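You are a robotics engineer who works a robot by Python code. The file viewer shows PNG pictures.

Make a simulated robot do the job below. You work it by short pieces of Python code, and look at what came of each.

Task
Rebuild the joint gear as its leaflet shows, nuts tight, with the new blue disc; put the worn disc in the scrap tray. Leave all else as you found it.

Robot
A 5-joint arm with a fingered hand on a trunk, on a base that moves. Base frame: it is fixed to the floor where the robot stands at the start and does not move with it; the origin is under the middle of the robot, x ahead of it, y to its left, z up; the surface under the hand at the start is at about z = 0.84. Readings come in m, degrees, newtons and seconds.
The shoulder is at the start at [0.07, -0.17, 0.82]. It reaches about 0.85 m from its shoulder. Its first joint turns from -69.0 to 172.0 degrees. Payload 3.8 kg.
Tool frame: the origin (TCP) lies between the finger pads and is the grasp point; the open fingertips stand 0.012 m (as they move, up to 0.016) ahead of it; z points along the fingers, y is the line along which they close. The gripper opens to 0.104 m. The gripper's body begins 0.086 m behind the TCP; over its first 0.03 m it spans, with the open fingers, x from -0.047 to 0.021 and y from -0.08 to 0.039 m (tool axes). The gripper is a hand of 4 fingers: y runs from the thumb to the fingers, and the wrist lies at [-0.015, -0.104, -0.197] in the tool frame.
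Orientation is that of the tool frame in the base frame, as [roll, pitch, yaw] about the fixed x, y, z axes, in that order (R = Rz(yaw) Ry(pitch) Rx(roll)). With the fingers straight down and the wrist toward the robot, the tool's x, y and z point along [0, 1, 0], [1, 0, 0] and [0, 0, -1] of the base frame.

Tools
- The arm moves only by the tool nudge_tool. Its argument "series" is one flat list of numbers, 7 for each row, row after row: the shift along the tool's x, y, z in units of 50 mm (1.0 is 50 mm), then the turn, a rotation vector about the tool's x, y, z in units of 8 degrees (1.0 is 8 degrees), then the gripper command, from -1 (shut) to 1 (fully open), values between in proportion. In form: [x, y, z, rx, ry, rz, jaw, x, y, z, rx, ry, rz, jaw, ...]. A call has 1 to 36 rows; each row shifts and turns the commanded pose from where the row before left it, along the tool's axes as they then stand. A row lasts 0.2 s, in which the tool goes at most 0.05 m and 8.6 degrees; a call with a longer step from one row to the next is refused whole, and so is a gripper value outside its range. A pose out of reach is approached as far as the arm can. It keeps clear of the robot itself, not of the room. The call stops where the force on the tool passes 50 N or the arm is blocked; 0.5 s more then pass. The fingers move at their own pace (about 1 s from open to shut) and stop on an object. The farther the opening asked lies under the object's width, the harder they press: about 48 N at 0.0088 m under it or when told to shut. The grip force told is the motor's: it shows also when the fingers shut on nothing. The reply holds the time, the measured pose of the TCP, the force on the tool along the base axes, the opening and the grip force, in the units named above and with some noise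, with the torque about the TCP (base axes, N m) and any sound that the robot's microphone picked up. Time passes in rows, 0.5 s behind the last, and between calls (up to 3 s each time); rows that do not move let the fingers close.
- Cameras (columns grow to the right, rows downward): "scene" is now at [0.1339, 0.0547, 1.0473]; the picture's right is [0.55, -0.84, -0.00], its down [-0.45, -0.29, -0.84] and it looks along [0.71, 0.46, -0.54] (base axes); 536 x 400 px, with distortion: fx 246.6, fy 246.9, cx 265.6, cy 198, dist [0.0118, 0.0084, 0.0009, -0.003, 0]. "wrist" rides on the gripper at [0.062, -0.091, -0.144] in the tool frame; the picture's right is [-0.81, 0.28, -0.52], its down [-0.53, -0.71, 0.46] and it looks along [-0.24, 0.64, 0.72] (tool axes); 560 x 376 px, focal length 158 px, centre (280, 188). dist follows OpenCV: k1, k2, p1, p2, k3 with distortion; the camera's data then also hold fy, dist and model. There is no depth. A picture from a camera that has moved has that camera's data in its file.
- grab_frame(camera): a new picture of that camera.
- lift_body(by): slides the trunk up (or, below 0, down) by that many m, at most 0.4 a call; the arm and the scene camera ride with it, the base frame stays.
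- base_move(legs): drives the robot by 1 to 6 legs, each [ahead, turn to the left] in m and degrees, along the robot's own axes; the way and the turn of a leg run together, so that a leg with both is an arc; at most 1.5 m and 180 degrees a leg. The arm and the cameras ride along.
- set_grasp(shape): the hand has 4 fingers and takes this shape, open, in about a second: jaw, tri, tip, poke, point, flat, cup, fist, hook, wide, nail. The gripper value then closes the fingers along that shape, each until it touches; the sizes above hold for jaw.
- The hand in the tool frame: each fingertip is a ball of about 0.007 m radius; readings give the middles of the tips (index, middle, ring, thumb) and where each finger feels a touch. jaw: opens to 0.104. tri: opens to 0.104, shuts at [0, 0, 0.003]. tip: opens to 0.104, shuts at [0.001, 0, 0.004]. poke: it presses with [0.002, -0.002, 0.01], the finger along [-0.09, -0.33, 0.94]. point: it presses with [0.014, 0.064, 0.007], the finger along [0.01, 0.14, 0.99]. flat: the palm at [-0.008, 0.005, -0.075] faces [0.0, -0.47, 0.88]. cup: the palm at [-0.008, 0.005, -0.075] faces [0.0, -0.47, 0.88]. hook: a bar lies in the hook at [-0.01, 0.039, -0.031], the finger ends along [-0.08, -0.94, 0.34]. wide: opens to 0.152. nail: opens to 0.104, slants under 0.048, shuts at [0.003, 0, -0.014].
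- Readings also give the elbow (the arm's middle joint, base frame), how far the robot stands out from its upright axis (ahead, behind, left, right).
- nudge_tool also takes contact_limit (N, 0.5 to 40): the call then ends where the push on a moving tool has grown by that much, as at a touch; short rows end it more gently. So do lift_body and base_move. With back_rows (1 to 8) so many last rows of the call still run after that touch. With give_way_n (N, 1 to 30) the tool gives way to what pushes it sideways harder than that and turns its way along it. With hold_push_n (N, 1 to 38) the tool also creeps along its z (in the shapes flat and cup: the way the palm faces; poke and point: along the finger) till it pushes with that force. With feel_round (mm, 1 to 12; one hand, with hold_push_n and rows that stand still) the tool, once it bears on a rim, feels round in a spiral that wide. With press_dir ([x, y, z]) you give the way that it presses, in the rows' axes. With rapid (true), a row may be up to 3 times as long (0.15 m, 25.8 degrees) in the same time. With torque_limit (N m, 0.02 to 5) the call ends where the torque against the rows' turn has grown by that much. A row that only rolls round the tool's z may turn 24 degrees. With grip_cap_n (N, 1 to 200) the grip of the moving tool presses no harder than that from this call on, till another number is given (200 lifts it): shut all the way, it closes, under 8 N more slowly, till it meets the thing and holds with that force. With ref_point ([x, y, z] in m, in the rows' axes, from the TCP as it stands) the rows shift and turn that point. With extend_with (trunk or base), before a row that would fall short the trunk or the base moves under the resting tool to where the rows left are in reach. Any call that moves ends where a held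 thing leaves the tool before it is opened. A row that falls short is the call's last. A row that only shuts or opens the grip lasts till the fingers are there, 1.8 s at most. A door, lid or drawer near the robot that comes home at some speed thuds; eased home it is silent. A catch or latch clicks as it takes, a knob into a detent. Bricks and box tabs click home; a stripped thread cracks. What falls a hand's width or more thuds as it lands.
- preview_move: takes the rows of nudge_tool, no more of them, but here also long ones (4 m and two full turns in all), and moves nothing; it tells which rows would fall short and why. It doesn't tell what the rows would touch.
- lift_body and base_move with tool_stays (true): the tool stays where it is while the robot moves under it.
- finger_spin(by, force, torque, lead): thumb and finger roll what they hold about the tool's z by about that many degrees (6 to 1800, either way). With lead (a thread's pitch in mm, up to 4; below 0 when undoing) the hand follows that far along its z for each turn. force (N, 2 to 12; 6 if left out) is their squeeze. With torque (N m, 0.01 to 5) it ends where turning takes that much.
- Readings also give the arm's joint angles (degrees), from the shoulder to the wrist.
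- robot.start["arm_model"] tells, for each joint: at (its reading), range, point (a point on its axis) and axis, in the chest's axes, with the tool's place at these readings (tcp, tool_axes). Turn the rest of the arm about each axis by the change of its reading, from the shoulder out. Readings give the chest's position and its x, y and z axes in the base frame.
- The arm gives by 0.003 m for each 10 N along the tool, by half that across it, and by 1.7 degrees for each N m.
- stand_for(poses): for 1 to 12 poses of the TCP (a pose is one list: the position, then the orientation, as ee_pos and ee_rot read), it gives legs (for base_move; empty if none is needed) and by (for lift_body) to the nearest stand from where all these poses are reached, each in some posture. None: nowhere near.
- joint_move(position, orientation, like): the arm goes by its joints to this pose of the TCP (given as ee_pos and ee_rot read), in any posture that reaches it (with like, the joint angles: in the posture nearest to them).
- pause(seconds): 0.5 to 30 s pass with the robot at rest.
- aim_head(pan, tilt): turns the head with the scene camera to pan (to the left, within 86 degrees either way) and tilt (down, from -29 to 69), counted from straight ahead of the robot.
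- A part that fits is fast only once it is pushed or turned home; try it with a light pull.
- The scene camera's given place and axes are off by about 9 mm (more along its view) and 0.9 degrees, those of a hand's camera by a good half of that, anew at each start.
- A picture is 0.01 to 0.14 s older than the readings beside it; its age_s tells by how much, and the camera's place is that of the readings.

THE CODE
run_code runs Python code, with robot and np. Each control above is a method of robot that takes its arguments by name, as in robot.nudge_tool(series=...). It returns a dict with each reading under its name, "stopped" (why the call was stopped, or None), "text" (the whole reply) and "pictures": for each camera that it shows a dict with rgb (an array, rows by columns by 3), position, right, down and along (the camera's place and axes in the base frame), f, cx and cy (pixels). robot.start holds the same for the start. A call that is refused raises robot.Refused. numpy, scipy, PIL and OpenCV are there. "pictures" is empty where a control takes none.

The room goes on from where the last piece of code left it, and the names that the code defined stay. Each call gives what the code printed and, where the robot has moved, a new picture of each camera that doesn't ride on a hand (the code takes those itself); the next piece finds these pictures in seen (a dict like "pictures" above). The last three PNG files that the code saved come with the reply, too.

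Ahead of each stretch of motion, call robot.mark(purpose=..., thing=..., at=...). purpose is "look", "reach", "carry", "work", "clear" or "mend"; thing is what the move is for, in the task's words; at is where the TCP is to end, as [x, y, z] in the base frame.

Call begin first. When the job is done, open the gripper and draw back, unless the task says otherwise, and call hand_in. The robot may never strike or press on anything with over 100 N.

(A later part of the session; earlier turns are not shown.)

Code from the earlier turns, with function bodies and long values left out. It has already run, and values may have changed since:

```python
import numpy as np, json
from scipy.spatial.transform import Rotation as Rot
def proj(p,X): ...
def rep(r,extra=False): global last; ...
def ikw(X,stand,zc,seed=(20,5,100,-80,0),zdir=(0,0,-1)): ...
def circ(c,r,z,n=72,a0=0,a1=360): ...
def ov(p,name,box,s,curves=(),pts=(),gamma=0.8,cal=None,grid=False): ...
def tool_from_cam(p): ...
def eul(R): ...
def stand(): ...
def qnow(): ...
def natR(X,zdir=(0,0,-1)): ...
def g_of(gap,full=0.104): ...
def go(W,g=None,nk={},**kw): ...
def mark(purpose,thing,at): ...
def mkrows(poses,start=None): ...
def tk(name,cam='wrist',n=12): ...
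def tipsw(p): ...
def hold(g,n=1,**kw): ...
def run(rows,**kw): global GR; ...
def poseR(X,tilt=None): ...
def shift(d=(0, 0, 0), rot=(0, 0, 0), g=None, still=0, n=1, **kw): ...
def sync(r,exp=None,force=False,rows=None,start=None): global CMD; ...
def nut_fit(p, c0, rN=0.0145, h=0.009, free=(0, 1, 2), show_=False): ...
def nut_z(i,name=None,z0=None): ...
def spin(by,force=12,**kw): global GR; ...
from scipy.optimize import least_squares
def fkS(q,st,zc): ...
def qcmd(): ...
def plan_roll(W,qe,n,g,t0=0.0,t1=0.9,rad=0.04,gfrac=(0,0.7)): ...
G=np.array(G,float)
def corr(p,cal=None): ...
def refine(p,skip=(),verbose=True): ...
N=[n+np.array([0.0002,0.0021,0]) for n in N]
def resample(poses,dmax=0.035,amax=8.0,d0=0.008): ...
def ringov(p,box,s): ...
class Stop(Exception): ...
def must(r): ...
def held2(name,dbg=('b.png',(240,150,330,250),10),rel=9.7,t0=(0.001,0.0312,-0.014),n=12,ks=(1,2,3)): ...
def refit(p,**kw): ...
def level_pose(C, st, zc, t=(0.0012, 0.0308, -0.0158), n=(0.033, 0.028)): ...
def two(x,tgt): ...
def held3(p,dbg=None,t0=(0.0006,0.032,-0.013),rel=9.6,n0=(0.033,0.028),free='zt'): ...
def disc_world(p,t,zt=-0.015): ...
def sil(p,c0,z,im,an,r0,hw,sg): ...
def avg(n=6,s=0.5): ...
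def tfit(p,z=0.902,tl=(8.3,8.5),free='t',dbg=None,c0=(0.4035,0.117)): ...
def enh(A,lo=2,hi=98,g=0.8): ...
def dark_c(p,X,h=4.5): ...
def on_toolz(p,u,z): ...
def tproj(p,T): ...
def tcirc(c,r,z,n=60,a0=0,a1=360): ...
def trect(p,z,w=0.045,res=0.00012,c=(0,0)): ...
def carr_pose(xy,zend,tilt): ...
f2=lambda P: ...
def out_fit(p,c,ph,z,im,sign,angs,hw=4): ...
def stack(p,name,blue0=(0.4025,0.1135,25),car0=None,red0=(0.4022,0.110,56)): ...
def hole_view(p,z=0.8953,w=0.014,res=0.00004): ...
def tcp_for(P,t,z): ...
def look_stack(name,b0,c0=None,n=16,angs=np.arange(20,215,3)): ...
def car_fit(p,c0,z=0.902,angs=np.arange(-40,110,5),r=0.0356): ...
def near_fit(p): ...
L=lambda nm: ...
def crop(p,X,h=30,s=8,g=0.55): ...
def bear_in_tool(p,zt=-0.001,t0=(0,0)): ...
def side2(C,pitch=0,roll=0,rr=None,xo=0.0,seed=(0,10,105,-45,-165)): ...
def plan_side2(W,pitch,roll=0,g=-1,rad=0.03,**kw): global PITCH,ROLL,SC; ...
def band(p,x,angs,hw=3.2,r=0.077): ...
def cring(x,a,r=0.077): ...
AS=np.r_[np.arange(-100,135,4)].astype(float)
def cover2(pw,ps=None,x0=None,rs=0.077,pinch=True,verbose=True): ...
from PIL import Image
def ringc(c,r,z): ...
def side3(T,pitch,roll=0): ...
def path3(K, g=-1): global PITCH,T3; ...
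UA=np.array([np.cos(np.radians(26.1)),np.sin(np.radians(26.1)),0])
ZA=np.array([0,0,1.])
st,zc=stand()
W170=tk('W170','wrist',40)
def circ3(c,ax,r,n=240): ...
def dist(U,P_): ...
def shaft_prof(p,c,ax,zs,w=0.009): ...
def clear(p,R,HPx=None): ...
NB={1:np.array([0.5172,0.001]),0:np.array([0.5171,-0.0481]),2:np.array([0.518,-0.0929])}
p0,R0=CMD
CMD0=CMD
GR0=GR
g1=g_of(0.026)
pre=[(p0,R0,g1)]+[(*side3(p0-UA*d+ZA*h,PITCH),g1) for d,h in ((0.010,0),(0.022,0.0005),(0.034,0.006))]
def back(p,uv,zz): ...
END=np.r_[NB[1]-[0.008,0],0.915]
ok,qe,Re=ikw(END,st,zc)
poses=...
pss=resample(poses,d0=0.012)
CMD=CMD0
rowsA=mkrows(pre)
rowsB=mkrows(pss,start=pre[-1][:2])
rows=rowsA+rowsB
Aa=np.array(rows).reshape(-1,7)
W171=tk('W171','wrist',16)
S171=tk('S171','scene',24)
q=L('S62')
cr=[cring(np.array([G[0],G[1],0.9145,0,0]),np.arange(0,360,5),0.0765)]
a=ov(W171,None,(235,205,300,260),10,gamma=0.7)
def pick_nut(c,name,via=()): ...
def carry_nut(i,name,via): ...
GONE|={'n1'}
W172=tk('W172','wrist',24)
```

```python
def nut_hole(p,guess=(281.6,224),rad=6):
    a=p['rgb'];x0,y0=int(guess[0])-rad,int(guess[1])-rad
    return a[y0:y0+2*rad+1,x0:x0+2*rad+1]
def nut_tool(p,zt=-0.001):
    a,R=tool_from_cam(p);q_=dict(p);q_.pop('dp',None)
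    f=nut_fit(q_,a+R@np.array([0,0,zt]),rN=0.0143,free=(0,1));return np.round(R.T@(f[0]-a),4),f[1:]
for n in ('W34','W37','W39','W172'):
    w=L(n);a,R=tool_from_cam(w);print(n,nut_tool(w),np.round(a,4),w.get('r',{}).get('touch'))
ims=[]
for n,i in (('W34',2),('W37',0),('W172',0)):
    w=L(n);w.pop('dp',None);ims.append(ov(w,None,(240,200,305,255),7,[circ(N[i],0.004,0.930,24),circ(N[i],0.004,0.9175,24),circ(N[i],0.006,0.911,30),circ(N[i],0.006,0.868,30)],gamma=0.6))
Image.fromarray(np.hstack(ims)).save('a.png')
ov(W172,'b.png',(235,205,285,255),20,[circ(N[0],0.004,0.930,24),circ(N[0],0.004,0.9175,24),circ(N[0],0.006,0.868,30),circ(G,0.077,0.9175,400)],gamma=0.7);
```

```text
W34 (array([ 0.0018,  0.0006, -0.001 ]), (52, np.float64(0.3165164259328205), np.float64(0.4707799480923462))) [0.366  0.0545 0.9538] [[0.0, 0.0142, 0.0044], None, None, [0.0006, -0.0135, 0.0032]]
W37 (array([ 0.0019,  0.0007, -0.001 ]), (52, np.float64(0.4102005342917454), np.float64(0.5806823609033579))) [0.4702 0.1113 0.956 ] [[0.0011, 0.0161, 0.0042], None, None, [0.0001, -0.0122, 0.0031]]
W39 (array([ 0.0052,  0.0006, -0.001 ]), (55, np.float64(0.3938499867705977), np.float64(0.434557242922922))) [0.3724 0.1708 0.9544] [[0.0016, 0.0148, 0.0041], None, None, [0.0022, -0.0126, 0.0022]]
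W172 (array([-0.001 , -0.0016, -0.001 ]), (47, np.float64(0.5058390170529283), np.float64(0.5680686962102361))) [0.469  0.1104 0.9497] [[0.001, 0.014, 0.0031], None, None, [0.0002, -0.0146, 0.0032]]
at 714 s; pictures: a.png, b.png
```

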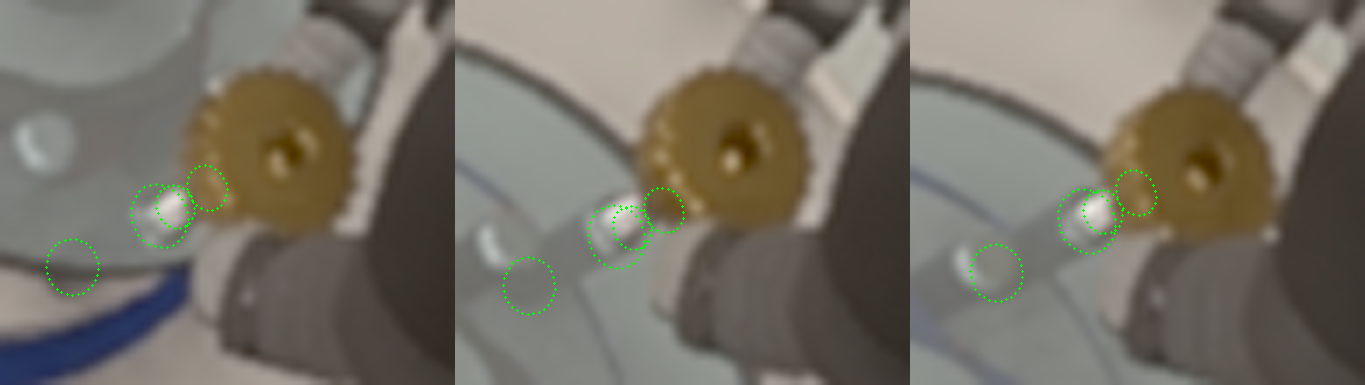

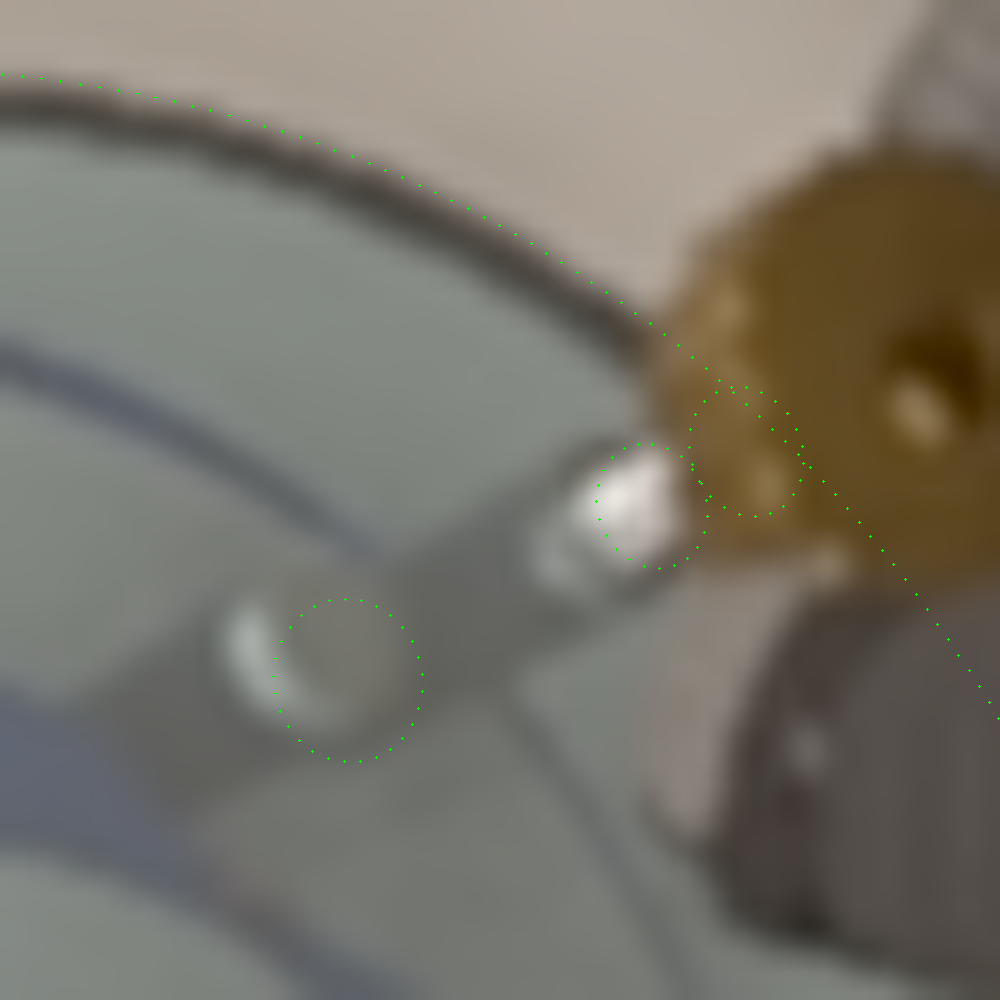

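```python
X=CMD[0]+[0.0011,0.0023,0]
r=go([[X[0],X[1],0.9455],[X[0],X[1],0.9335]],-1,nk=dict(contact_limit=2.0),vmax=0.003,v0=0.003,v1=0.002,rad=0.002)
avg(2)
W173=tk('W173','wrist',16)
print(nut_tool(W173))
ov(W173,'a.png',(215,165,315,265),11,[circ(N[0],0.004,0.930,30)],gamma=0.7);
```

```text
t 715.7 pos [0.4694, 0.1119, 0.9374] rot [179.9, -0.1, 100.5] F [0.5, 0.5, 0.2] M [-0.02, 0.06, -0.05] gap 0.0267 grip 10.1 stopped: stopped in row 6: the force on the tool changed by as much as was asked; the commanded pose now lies on the row's line, as far along as the tool got
    touch: [[0.0011, 0.0137, 0.0036], -, -, [0.0005, -0.0149, 0.0032]]
    joint angles: [41.0, 13.9, 0.0, 68.5, 0.0, -74.5, 17.6]
    joints allow a turn about the tool's z of: [0.0, 0.0]
    chest position: [-0.272, -0.0128, 1.2938]
    stopped in row 6: the force on the tool changed by as much as was asked; the commanded pose now lies on the row's line, as far along as the tool got
    meas [0.4701 0.1129 0.9366] [179.87  -0.1  100.5 ] | cmd [0.4695 0.1127 0.936 ] [180.    -0.01 100.65] read 
    tips [[0.0003, 0.0178, 0.0033], [-0.0084, -0.0026, -0.0589], [-0.0252, -0.0046, -0.0659], [0.0001, -0.0214, 0.0029]]
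F [0.34 0.42 0.08] toolF [ 0.35  0.42 -0.08] toolM [0.004 0.031 0.04 ] pos [0.4695 0.1119 0.9374]
(array([-0.0012, -0.0012, -0.001 ]), (47, np.float64(0.5017046065531962), np.float64(0.6355454440685816)))
at 717 s; pictures: scene, a.png
```

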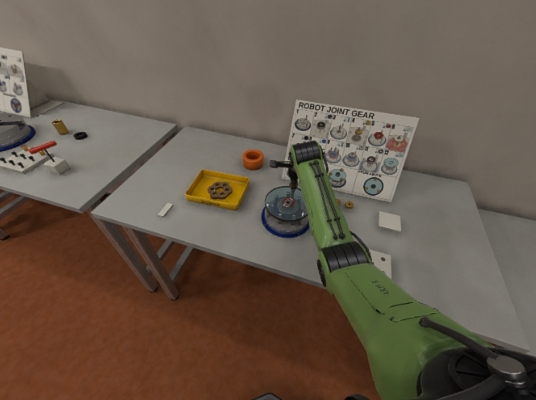

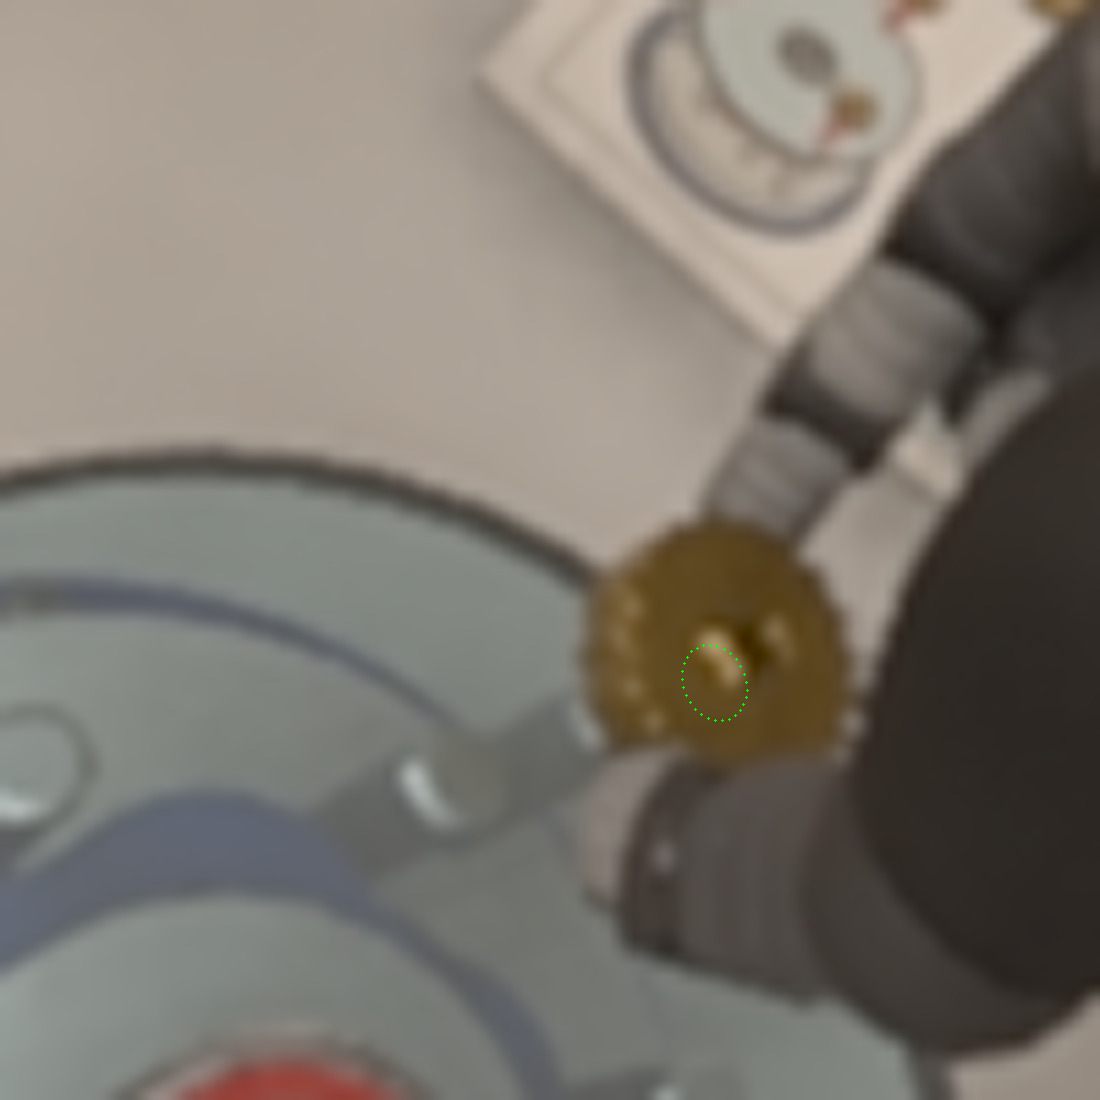

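```python
mark('work','first nut',[N[0][0],N[0][1],0.9325])
z0,_=nut_z(0,'W174')
r=spin(360,force=10);sync(r)
z1,w=nut_z(0,'W175');print('nut z %.4f -> %.4f'%(z0,z1), nut_tool(w))
ov(w,'a.png',(215,165,315,265),11,[circ(N[0],0.0139,z1,30)],gamma=0.7);
```

```text
t 735.3 pos [0.4692, 0.1133, 0.9364] rot [179.9, -0.1, 100.6] F [0.4, 0.5, 0.0] M [0.01, 0.0, 0.02] gap 0.0321 grip 0.0 stopped: None
    joint angles: [41.0, 13.8, 0.0, 68.4, 0.0, -74.4, 17.6]
    chest position: [-0.2719, -0.0129, 1.2938]
    fingers rolled: 364.0
    strokes: 9
    meas [0.4699 0.1139 0.936 ] [179.88  -0.14 100.57] | cmd [0.4696 0.1127 0.936 ] [-180.     -0.03  100.66] read 
    tips [[0.0074, 0.0228, 0.0038], [-0.0086, -0.0027, -0.0503], [-0.0252, -0.006, -0.0589], [-0.0078, -0.0229, 0.0028]]
nut z 0.9361 -> 0.9352 (array([-0.001 , -0.0003, -0.001 ]), (61, np.float64(0.3420007200358705), np.float64(0.9006829344154944)))
at 735 s; pictures: scene, a.png
```

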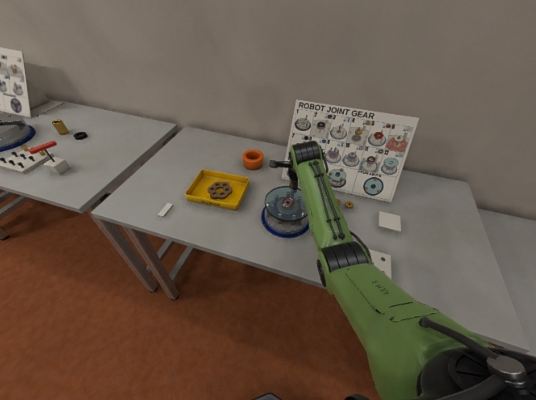

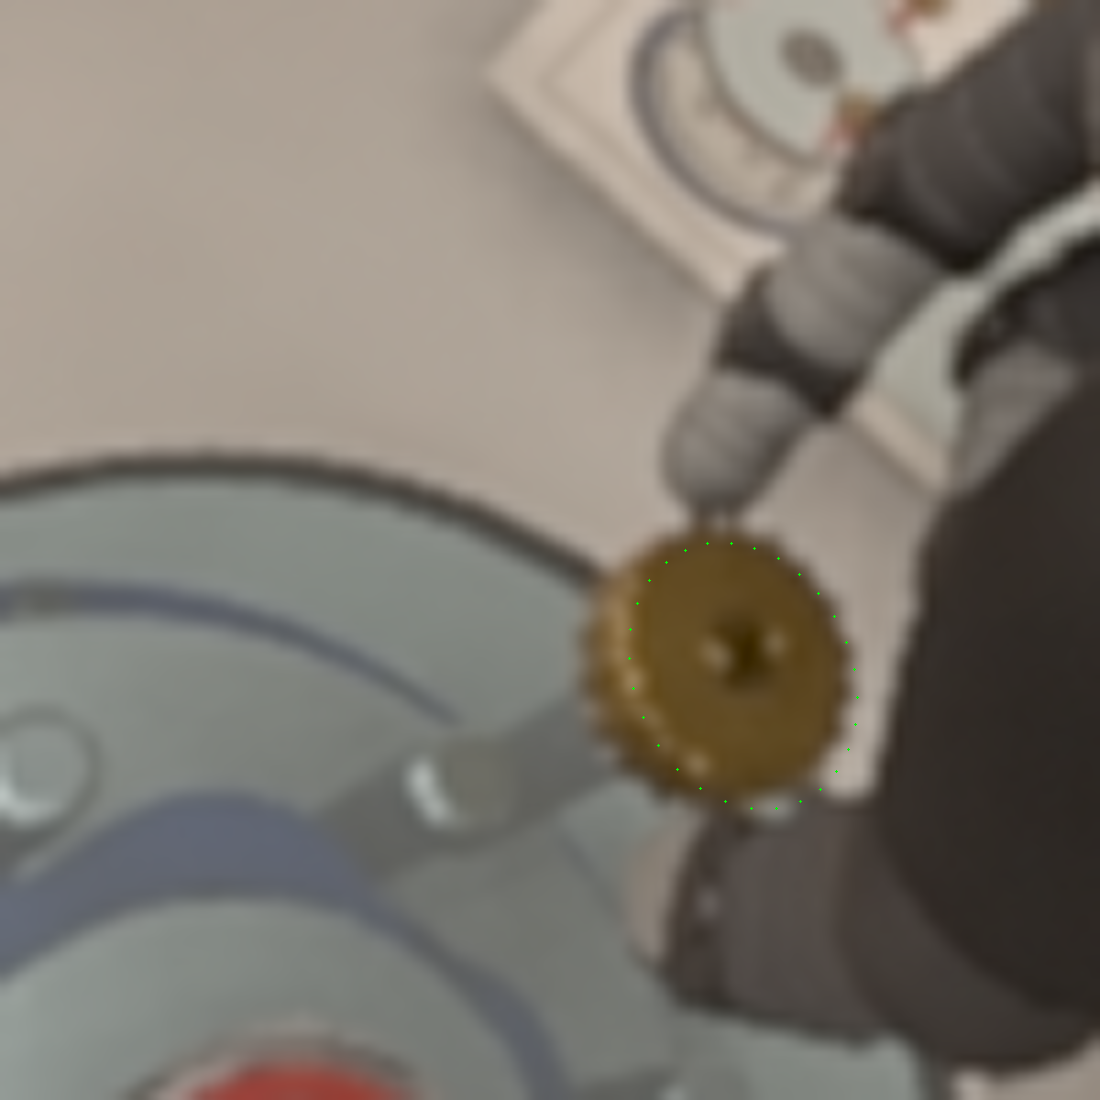

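```python
shift((0.0,-0.0012,-0.0017))
z0,_=nut_z(0,'W176')
r=spin(420,force=12);sync(r)
z1,w=nut_z(0,'W177');print('nut z %.4f -> %.4f'%(z0,z1), nut_tool(w))
if not r['stopped']:
    shift((0,0,-0.0016))
    z0,_=nut_z(0,'W178')
    r=spin(420,force=12);sync(r)
    z1,w=nut_z(0,'W179');print('nut z %.4f -> %.4f'%(z0,z1), nut_tool(w))
ov(w,'a.png',(215,165,315,265),11,[circ(N[0],0.0139,z1,30)],gamma=0.7);
```

```text
t 735.9 pos [0.4699, 0.1113, 0.9361] rot [179.9, 0.0, 100.5] F [-0.2, 0.9, 0.2] M [0.0, -0.05, -0.01] gap 0.0316 grip 0.0 stopped: None
    joint angles: [40.9, 13.9, 0.0, 68.3, 0.0, -74.2, 17.6]
    joints allow a turn about the tool's z of: [0.0, 0.0]
    chest position: [-0.2719, -0.0129, 1.2938]
    meas [0.47   0.1121 0.9353] [179.87  -0.05 100.5 ] | cmd [0.4696 0.1115 0.9343] [-180.     -0.03  100.66] kept 
    tips [[0.0004, 0.023, 0.0036], [-0.0075, -0.0048, -0.0473], [-0.0252, -0.0072, -0.0564], [-0.0002, -0.0245, 0.0026]]
t 760.5 pos [0.4696, 0.1104, 0.9346] rot [179.9, 0.0, 100.5] F [-0.4, 0.3, -0.1] M [0.0, -0.03, 0.0] gap 0.0278 grip 0.0 stopped: None
    mean force: [0.33, 0.28, 0.07]
    joint angles: [40.7, 13.9, 0.0, 68.4, 0.0, -74.2, 17.6]
    chest position: [-0.2719, -0.0128, 1.2938]
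    fingers rolled: 426.0
    strokes: 11
    meas [0.4693 0.1114 0.9342] [179.91  -0.   100.5 ] | cmd [0.4696 0.1116 0.934 ] [-179.99   -0.02  100.65] read 
    tips [[0.0066, 0.0206, 0.0038], [-0.0081, -0.0032, -0.051], [-0.0252, -0.0066, -0.0588], [-0.0073, -0.0231, 0.0035]]
nut z 0.9345 -> 0.9332 (array([ 0.0001, -0.0003, -0.001 ]), (61, np.float64(0.31631483268817817), np.float64(0.7996871430124696)))
t 761.0 pos [0.4705, 0.1123, 0.9341] rot [179.9, 0.0, 100.5] F [-0.1, 0.3, -0.4] M [0.0, -0.01, 0.02] gap 0.03 grip 1.1 stopped: None
    touch: [-, -, -, [-0.0001, -0.0149, 0.0031]]
    joint angles: [40.7, 14.0, 0.0, 68.3, 0.0, -74.0, 17.6]
    joints allow a turn about the tool's z of: [0.0, 0.0]
    chest position: [-0.2721, -0.0129, 1.2938]
    meas [0.47   0.1119 0.9338] [179.86   0.01 100.49] | cmd [0.4696 0.1116 0.9324] [-179.99   -0.02  100.65] kept 
    tips [[0.0016, 0.0209, 0.0036], [-0.009, -0.0044, -0.0464], [-0.0247, -0.0068, -0.0548], [0.0, -0.0233, 0.0032]]
t 761.0 pos [0.4705, 0.1123, 0.9341] rot [179.9, 0.0, 100.5] F [-0.9, -0.2, -0.5] M [-0.05, 0.04, -0.02] gap 0.03 grip 1.7 stopped: thumb and finger are shut, and hold nothing between them
    touch: [-, -, -, [0.0003, -0.0145, 0.0037]]
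    joint angles: [40.7, 14.0, 0.0, 68.3, 0.0, -74.0, 17.6]
    chest position: [-0.2721, -0.0129, 1.2938]
    fingers rolled: 0.0
    strokes: 0
    stopped: thumb and finger are shut, and hold nothing between them
    meas [0.47   0.1119 0.9338] [179.86   0.01 100.49] | cmd [0.4695 0.1115 0.933 ] [-179.99   -0.03  100.65] read 
    tips [[0.0016, 0.0209, 0.0036], [-0.009, -0.0044, -0.0464], [-0.0247, -0.0068, -0.0548], [0.0, -0.0233, 0.0032]]
nut z 0.9331 -> 0.9331 (array([-0.0001, -0.0005, -0.001 ]), (56, np.float64(0.2815489745850851), np.float64(0.7783772048229688)))
at 761 s; pictures: scene, a.png
```

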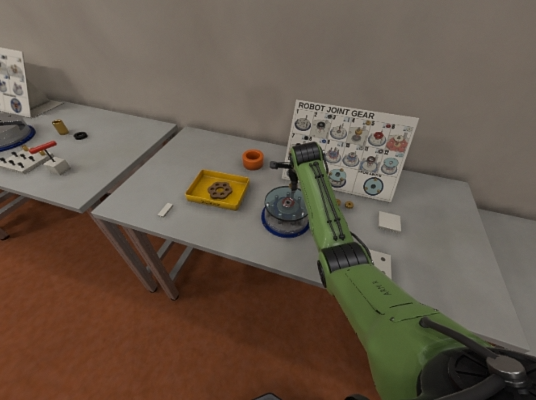

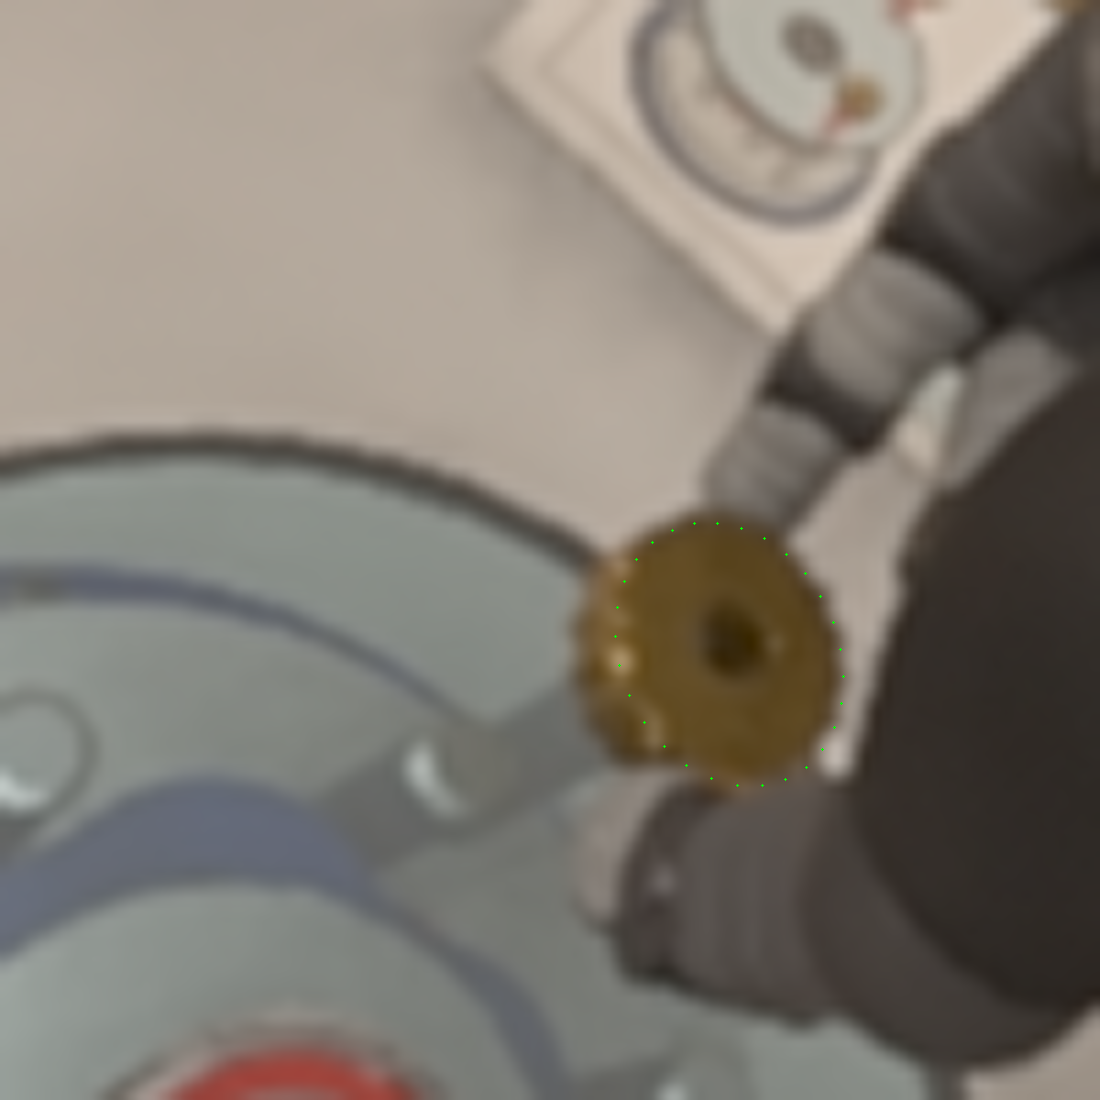

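```python
shift((0,0,-0.0004),g=g_of(0.036))
r=spin(420,force=12);sync(r)
z1,w=nut_z(0,'W179');print('nut z %.4f'%(z1), nut_tool(w))
for n,i in (('W30',2),('W36',0),('W38',1)):
    q=L(n);q.pop('dp',None);print(n,nut_fit(q,N[i],rN=0.0139,free=(2,)))
ov(w,'a.png',(215,165,315,265),11,[circ(N[0],0.0139,z1,30)],gamma=0.7);
```

```text
t 761.7 pos [0.4706, 0.1124, 0.9337] rot [179.9, 0.0, 100.5] F [0.2, 0.4, -0.2] M [-0.01, -0.01, -0.01] gap 0.0361 grip 0.0 stopped: None
    joint angles: [40.7, 13.9, 0.0, 68.3, 0.0, -74.0, 17.6]
    joints allow a turn about the tool's z of: [0.0, 0.0]
    chest position: [-0.2719, -0.0128, 1.2938]
    meas [0.47   0.1123 0.9335] [179.88  -0.01 100.51] | cmd [0.4695 0.1115 0.9326] [-179.99   -0.03  100.65] kept 
    tips [[-0.0002, 0.0249, 0.004], [-0.009, -0.0044, -0.0464], [-0.0247, -0.0068, -0.0548], [-0.0016, -0.0247, 0.0035]]
t 788.9 pos [0.4687, 0.1112, 0.9321] rot [179.9, 0.0, 100.5] F [0.8, 0.5, 0.2] M [-0.01, 0.01, 0.01] gap 0.0315 grip 0.0 stopped: None
    mean force: [-0.14, -0.03, 0.42]
    joint angles: [40.6, 14.0, 0.0, 68.1, 0.0, -73.8, 17.6]
    chest position: [-0.2719, -0.0128, 1.2938]
    fingers rolled: 419.0
    strokes: 12
    meas [0.4696 0.1109 0.9317] [179.87   0.04 100.53] | cmd [0.4696 0.1115 0.932 ] [-179.98   -0.04  100.67] read 
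    tips [[0.0094, 0.021, 0.004], [-0.0082, -0.0021, -0.0515], [-0.0252, -0.0066, -0.0594], [-0.0094, -0.0225, 0.0031]]
nut z 0.9322 (array([ 0.0004, -0.0005, -0.001 ]), (61, np.float64(0.2476827138976851), np.float64(0.7698725980613417)))
W30 (array([0.3665, 0.0578, 0.9314]), 61, np.float64(0.33213289708651983), np.float64(0.15885837964050287))
W36 (array([0.4692, 0.1114, 0.9312]), 61, np.float64(0.2734786031089952), np.float64(0.44000367746914626))
W38 (array([0.3715, 0.1735, 0.9318]), 61, np.float64(0.3847585842045567), np.float64(0.06403738712997782))
at 789 s; pictures: scene, a.png
```

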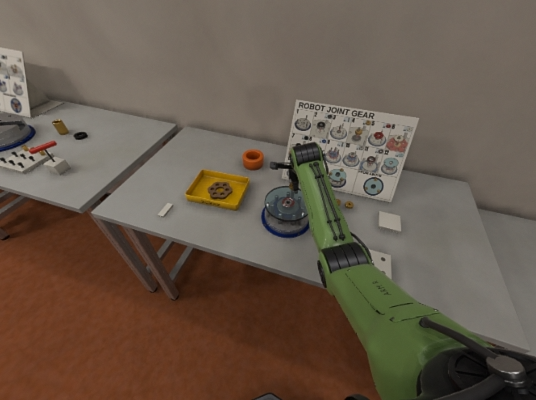

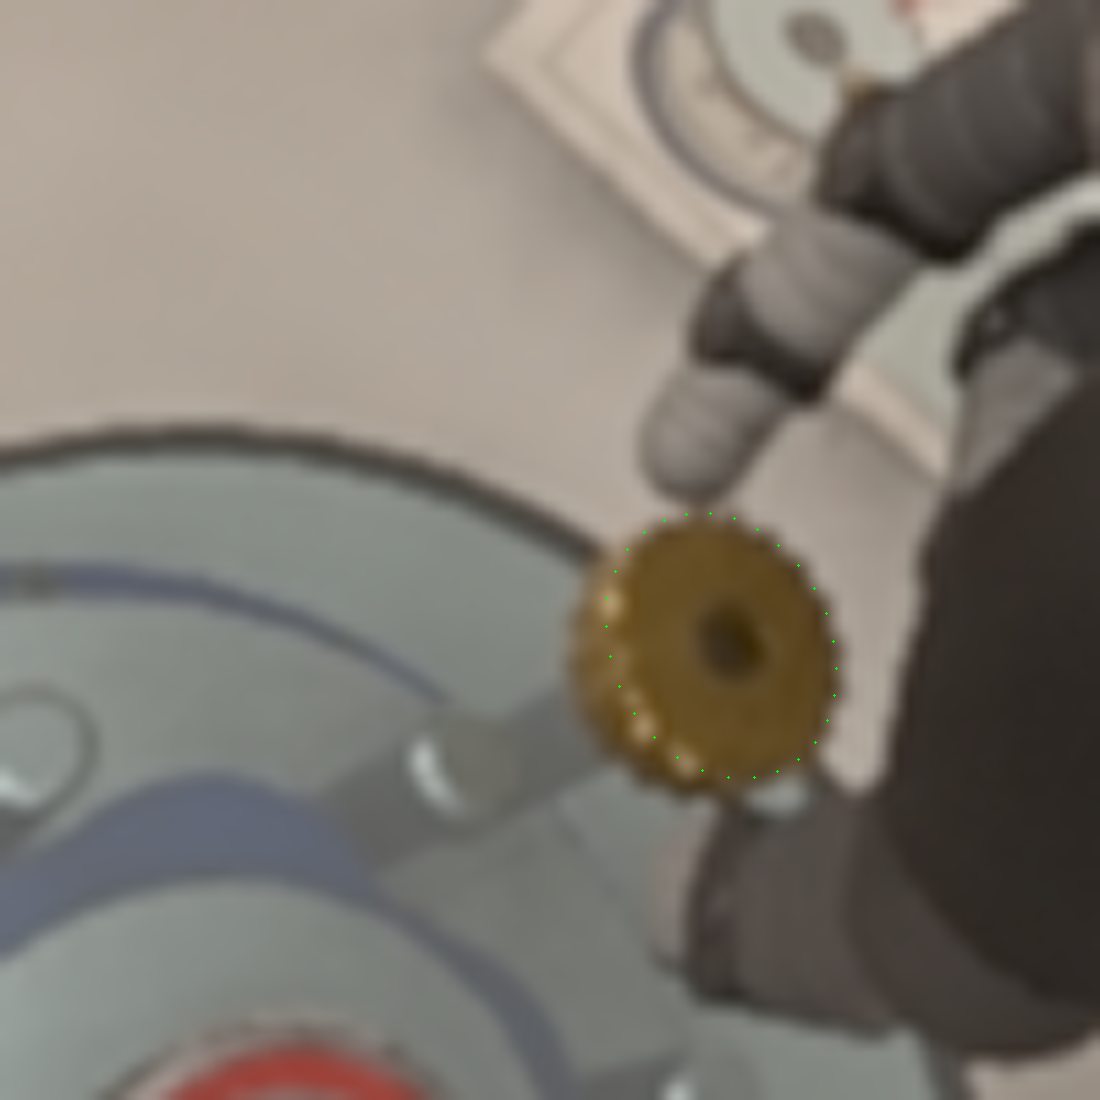

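```python
shift((0,0,0),g=g_of(0.036)) if False else None
r=spin(300,force=12,torque=0.12);sync(r);print(r['text'])
z1,w=nut_z(0,'W180');print('nut z %.4f'%(z1), nut_tool(w))
Image.fromarray(np.hstack([ov(q_,None,(250,200,310,260),11,gamma=0.7) for q_ in (L('W179'),w)])).save('a.png')
```

```text
t 794.3 pos [0.4689, 0.1109, 0.932] rot [179.9, 0.1, 100.5] F [0.6, -0.5, -0.7] M [0.01, 0.04, 0.02] gap 0.0317 grip 0.0 stopped: the twist at the wrist rose to the torque asked for
    mean force: [-0.98, -0.52, 0.01]
    joint angles: [40.6, 14.0, 0.0, 68.0, 0.0, -73.7, 17.6]
    chest position: [-0.2721, -0.0127, 1.2938]
    fingers rolled: 30.0
    strokes: 1
    stopped: the twist at the wrist rose to the torque asked for
    meas [0.4698 0.1108 0.9315] [179.87   0.1  100.54] | cmd [0.4695 0.1115 0.932 ] [-179.99   -0.03  100.66] read 
    tips [[0.0002, 0.0245, 0.0039], [-0.0092, -0.0034, -0.0512], [-0.0252, -0.0066, -0.0594], [0.0007, -0.0237, 0.0037]]
clock: 794.3
ee_pos: [0.4689, 0.1109, 0.932]
ee_rot: [179.9, 0.1, 100.5]
wrist_force: [0.6, -0.5, -0.7]
mean force: [-0.98, -0.52, 0.01]
moment: [0.01, 0.04, 0.02]
finger_gap: 0.0317
grasp_force: 0.0
shape: tip
fingertips: [[0.0002, 0.0245, 0.0039], [-0.0092, -0.0034, -0.0512], [-0.0252, -0.0066, -0.0594], [0.0007, -0.0237, 0.0037]]
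joint angles: [40.6, 14.0, 0.0, 68.0, 0.0, -73.7, 17.6]
elbow: [0.1235, -0.0518, 1.0631]
trunk travel left (down, up): [-0.746, 0.194]
robot x, y, heading: [-0.2725, -0.0138, 34.1]
stands out: [0.733, 0.272, 0.309, 0.366]
chest position: [-0.2721, -0.0127, 1.2938]
chest axes: [[0.8294, 0.5586, 0.0], [-0.5586, 0.8294, 0.0], [0.0, 0.0, 1.0]]
head pan, tilt: [-18.0, 45.1]
fingers rolled: 30.0
strokes: 1
stopped: the twist at the wrist rose to the torque asked for
nut z 0.9328 (array([ 0.0004, -0.0002, -0.001 ]), (61, np.float64(0.3614536621303947), np.float64(0.7836830305470515)))
at 794 s; pictures: scene, a.png
```

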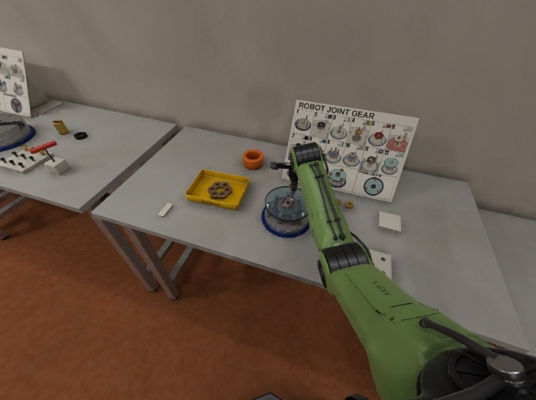

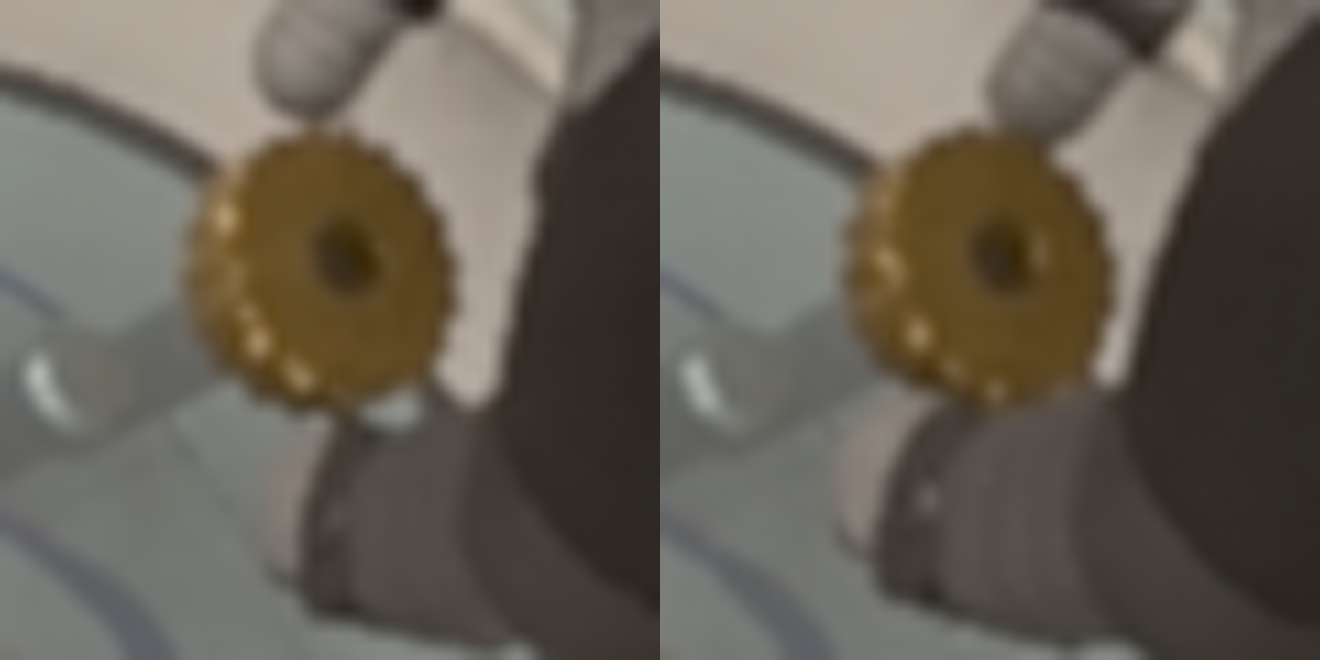

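```python
r=spin(90,force=12,torque=0.22);sync(r)
z1,w=nut_z(0,'W181');print('nut z %.4f'%(z1), nut_tool(w))
Image.fromarray(np.hstack([ov(q_,None,(250,200,310,260),11,gamma=0.7) for q_ in (L('W180'),w)])).save('a.png')
```

```text
t 839.7 pos [0.4467, 0.13, 0.9325] rot [179.0, 1.0, 105.5] F [0.5, -0.5, -0.6] M [-0.02, -0.02, 0.0] gap 0.0437 grip 0.1 stopped: it turns too hard, or the strokes slip, at about 0.13 N m
    joint angles: [37.5, 12.0, 0.0, 74.5, 0.0, -75.7, 14.1]
    chest position: [-0.2709, -0.0117, 1.2946]
    fingers rolled: 86.0
    strokes: 5
    stopped: it turns too hard, or the strokes slip, at about 0.13 N m
    meas [0.4474 0.1295 0.9333] [179.01   0.94 105.43] | cmd [0.4461 0.129  0.9333] [178.93   0.91 105.59] read 
    tips [[0.0001, 0.0297, 0.0041], [-0.0099, -0.0039, -0.0473], [-0.0247, -0.007, -0.0548], [-0.0001, -0.0302, 0.0028]]
numpy/_core/_methods.py:222: RuntimeWarning: Degrees of freedom <= 0 for slice
  ret = _var(a, axis=axis, dtype=dtype, out=out, ddof=ddof,
numpy/_core/_methods.py:180: RuntimeWarning: invalid value encountered in divide
  arrmean = um.true_divide(arrmean, div, out=arrmean,
numpy/_core/_methods.py:214: RuntimeWarning: invalid value encountered in scalar divide
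  ret = ret.dtype.type(ret / rcount)
numpy/_core/fromnumeric.py:3860: RuntimeWarning: Mean of empty slice.
  return _methods._mean(a, axis=axis, dtype=dtype,
nut z 0.9360 (array([ 0.   ,  0.   , -0.001]), (0, np.float64(nan), np.float64(nan)))
at 840 s; pictures: scene, a.png
```

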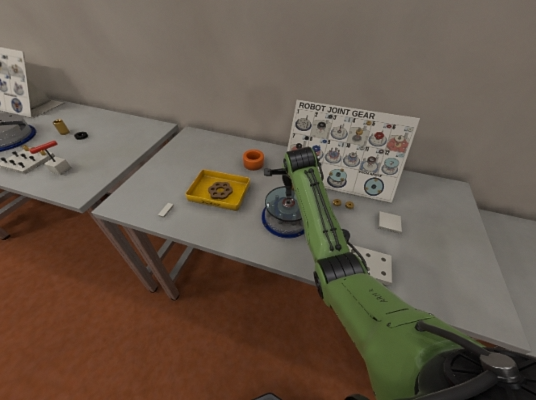

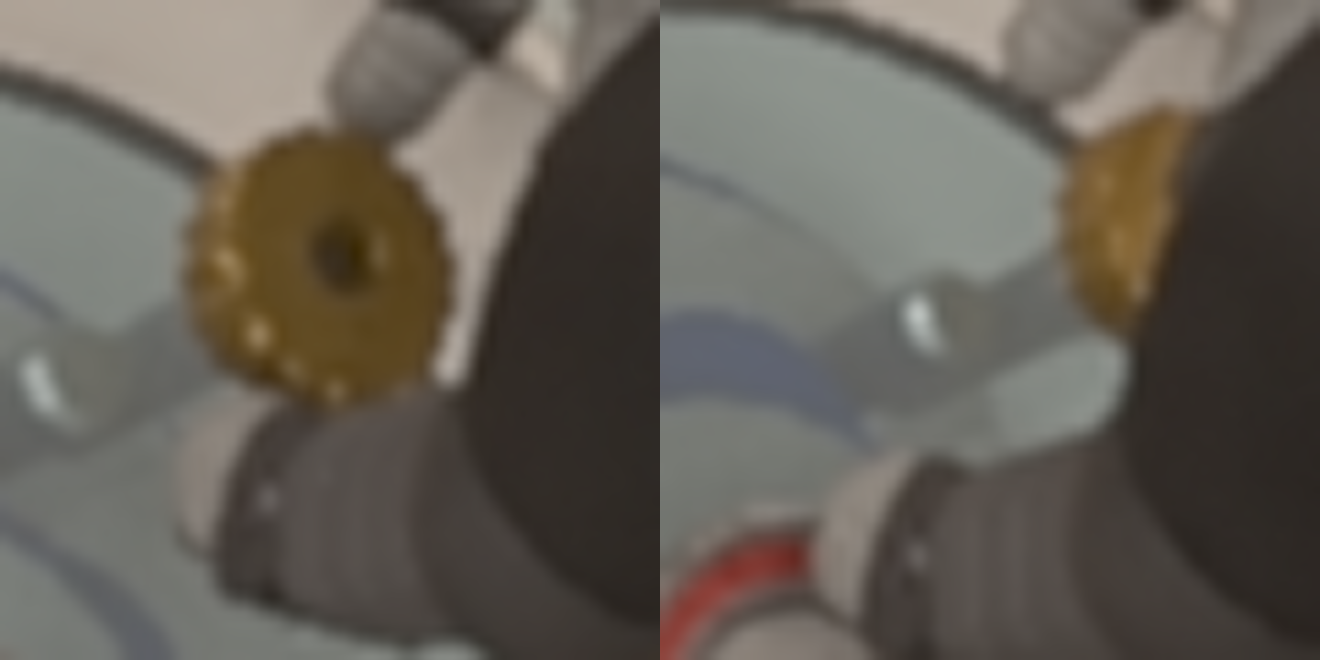

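```python
print(last['text'])
S181=tk('S181','scene',24);W181=L('W181')
Image.fromarray(np.hstack([ov(q_,None,(245,165,345,250),7,[circ(G,0.087,0.845)],gamma=0.8) for q_ in (L('S171'),S181)])).save('a.png')
ov(W181,'b.png',(130,110,390,370),5,[circ(G,0.077,0.9175,200),circ(G,0.021,0.9175)]+[circ(n,0.0139,0.932,30) for n in N],gamma=0.7);
```

```text
clock: 839.7
ee_pos: [0.4467, 0.13, 0.9325]
ee_rot: [179.0, 1.0, 105.5]
wrist_force: [0.5, -0.5, -0.6]
moment: [-0.02, -0.02, 0.0]
finger_gap: 0.0437
grasp_force: 0.1
shape: tip
fingertips: [[0.0001, 0.0297, 0.0041], [-0.0099, -0.0039, -0.0473], [-0.0247, -0.007, -0.0548], [-0.0001, -0.0302, 0.0028]]
joint angles: [37.5, 12.0, 0.0, 74.5, 0.0, -75.7, 14.1]
elbow: [0.1052, -0.0455, 1.0477]
trunk travel left (down, up): [-0.746, 0.194]
robot x, y, heading: [-0.2721, -0.0135, 34.1]
stands out: [0.727, 0.272, 0.309, 0.336]
chest position: [-0.2709, -0.0117, 1.2946]
chest axes: [[0.8287, 0.5597, -0.0001], [-0.5597, 0.8287, 0.0], [0.0001, 0.0001, 1.0]]
head pan, tilt: [-18.0, 45.1]
fingers rolled: 86.0
strokes: 5
stopped: it turns too hard, or the strokes slip, at about 0.13 N m
at 840 s; pictures: a.png, b.png
```

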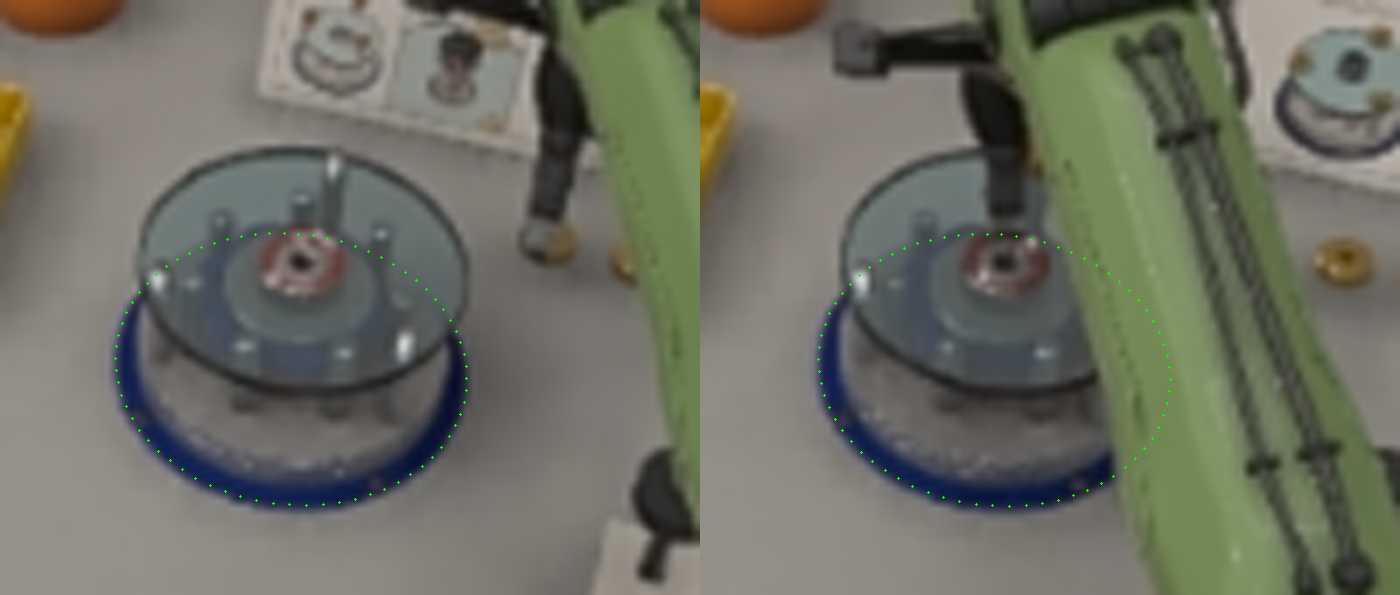

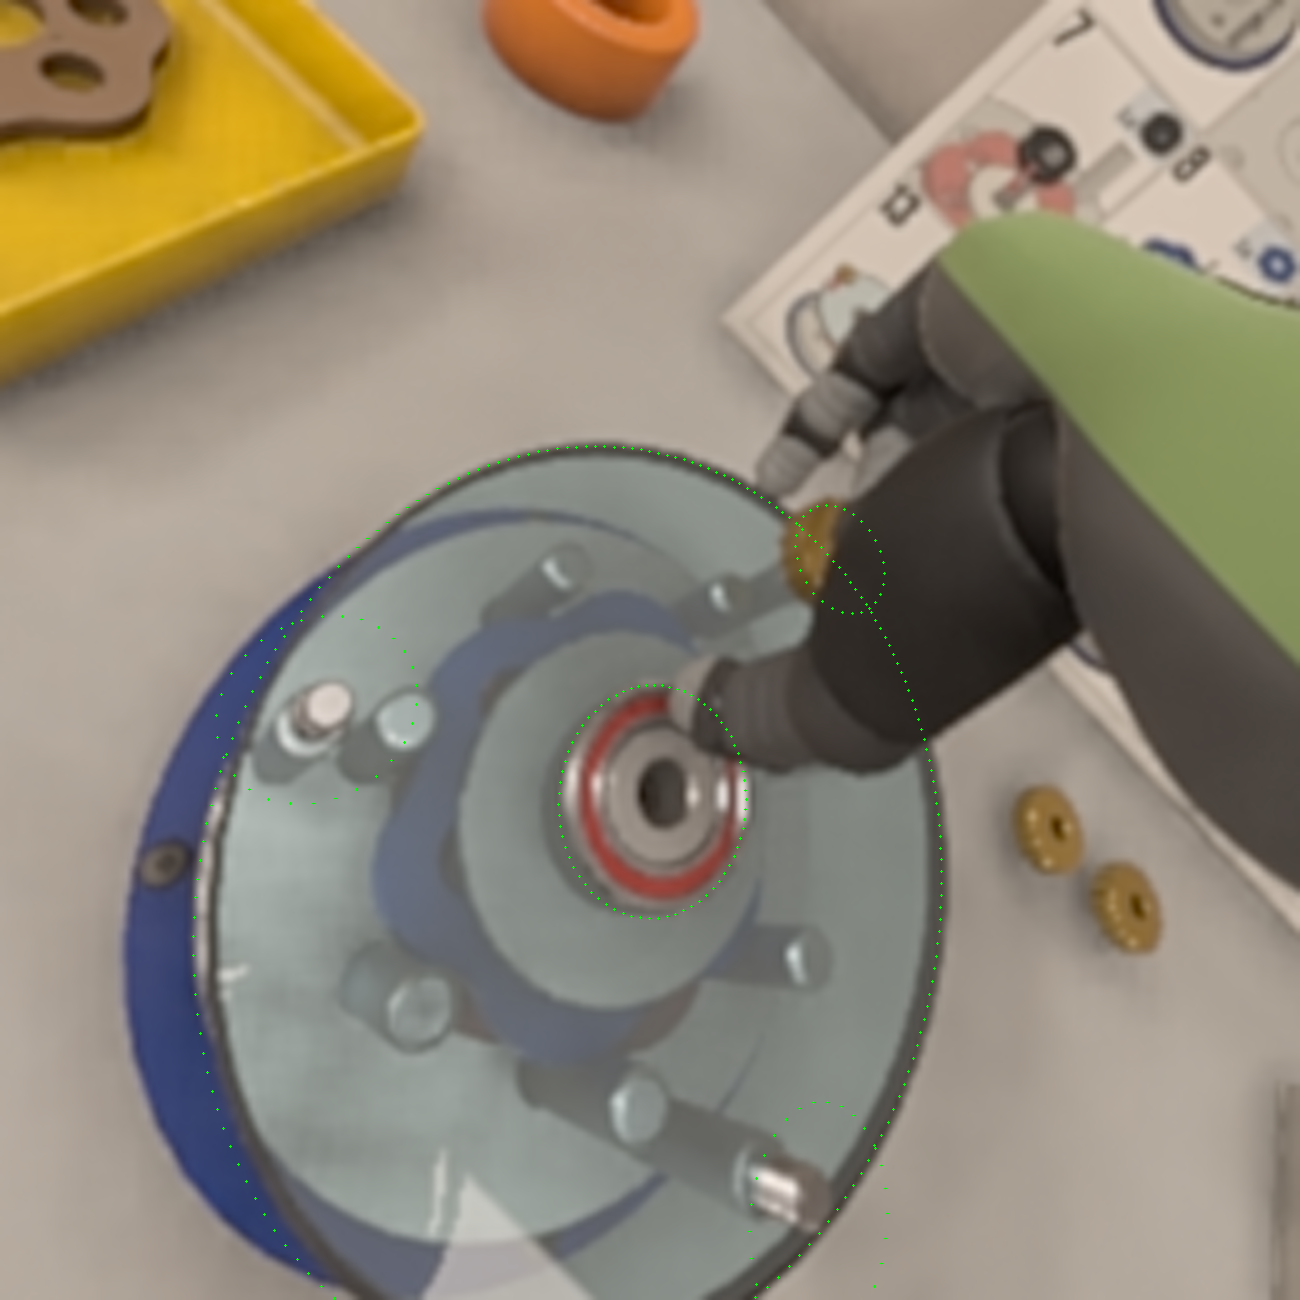

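```python
X=np.array([N[0][0],N[0][1],0.932])
Ra=poseR(X,[0,-6]);Rb=poseR(X,[0,6]);print(np.round(eul(Ra),1),np.round(eul(Rb),1),np.round(Rot.from_matrix(poseR(X,[0,0]).T@Rb).as_rotvec(degrees=True),2),np.round(Rot.from_matrix(poseR(X,[0,0]).T@Ra).as_rotvec(degrees=True),2))
def twist_pose(Cn,tw,t=(0,0,0.003)):
    # pose with the pinch line level, tipped by tw deg about it; t: point of the tool that lies at Cn
    st,zc=stand()
    def res(q):
        p,R,_=fkS(q,st,zc);return np.r_[p+R@np.array(t)-Cn,0.3*R[2,1],0.3*(R[2,0]+np.sin(np.radians(tw)))]
    s=least_squares(res,qnow(),xtol=1e-12,ftol=1e-12);p,R,_=fkS(s.x,st,zc);assert np.linalg.norm(s.fun)<1e-4
    return p,R
for i in range(3):
    Cn=np.array([N[i][0],N[i][1],0.929])
    print([np.round(eul(twist_pose(Cn,tw)[1]),1) for tw in (-8,0,8)])
```

```text
[-179.1    5.9  109.2] [-179.    -5.9   91.1] [0.48 5.99 9.14] [ 0.46 -5.99 -8.79]
[array([-180. ,   -8. ,   88.9]), array([-180. ,   -0. ,  100.3]), array([-180. ,    8. ,  112.4])]
[array([-180. ,   -8. ,  103.6]), array([180. ,  -0. , 115.2]), array([180. ,   8. , 127.3])]
[array([180. ,  -8. ,  83.9]), array([180. ,   0. ,  95.2]), array([180. ,   8. , 107.8])]
at 840 s; pictures: none, as the robot has not moved
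```

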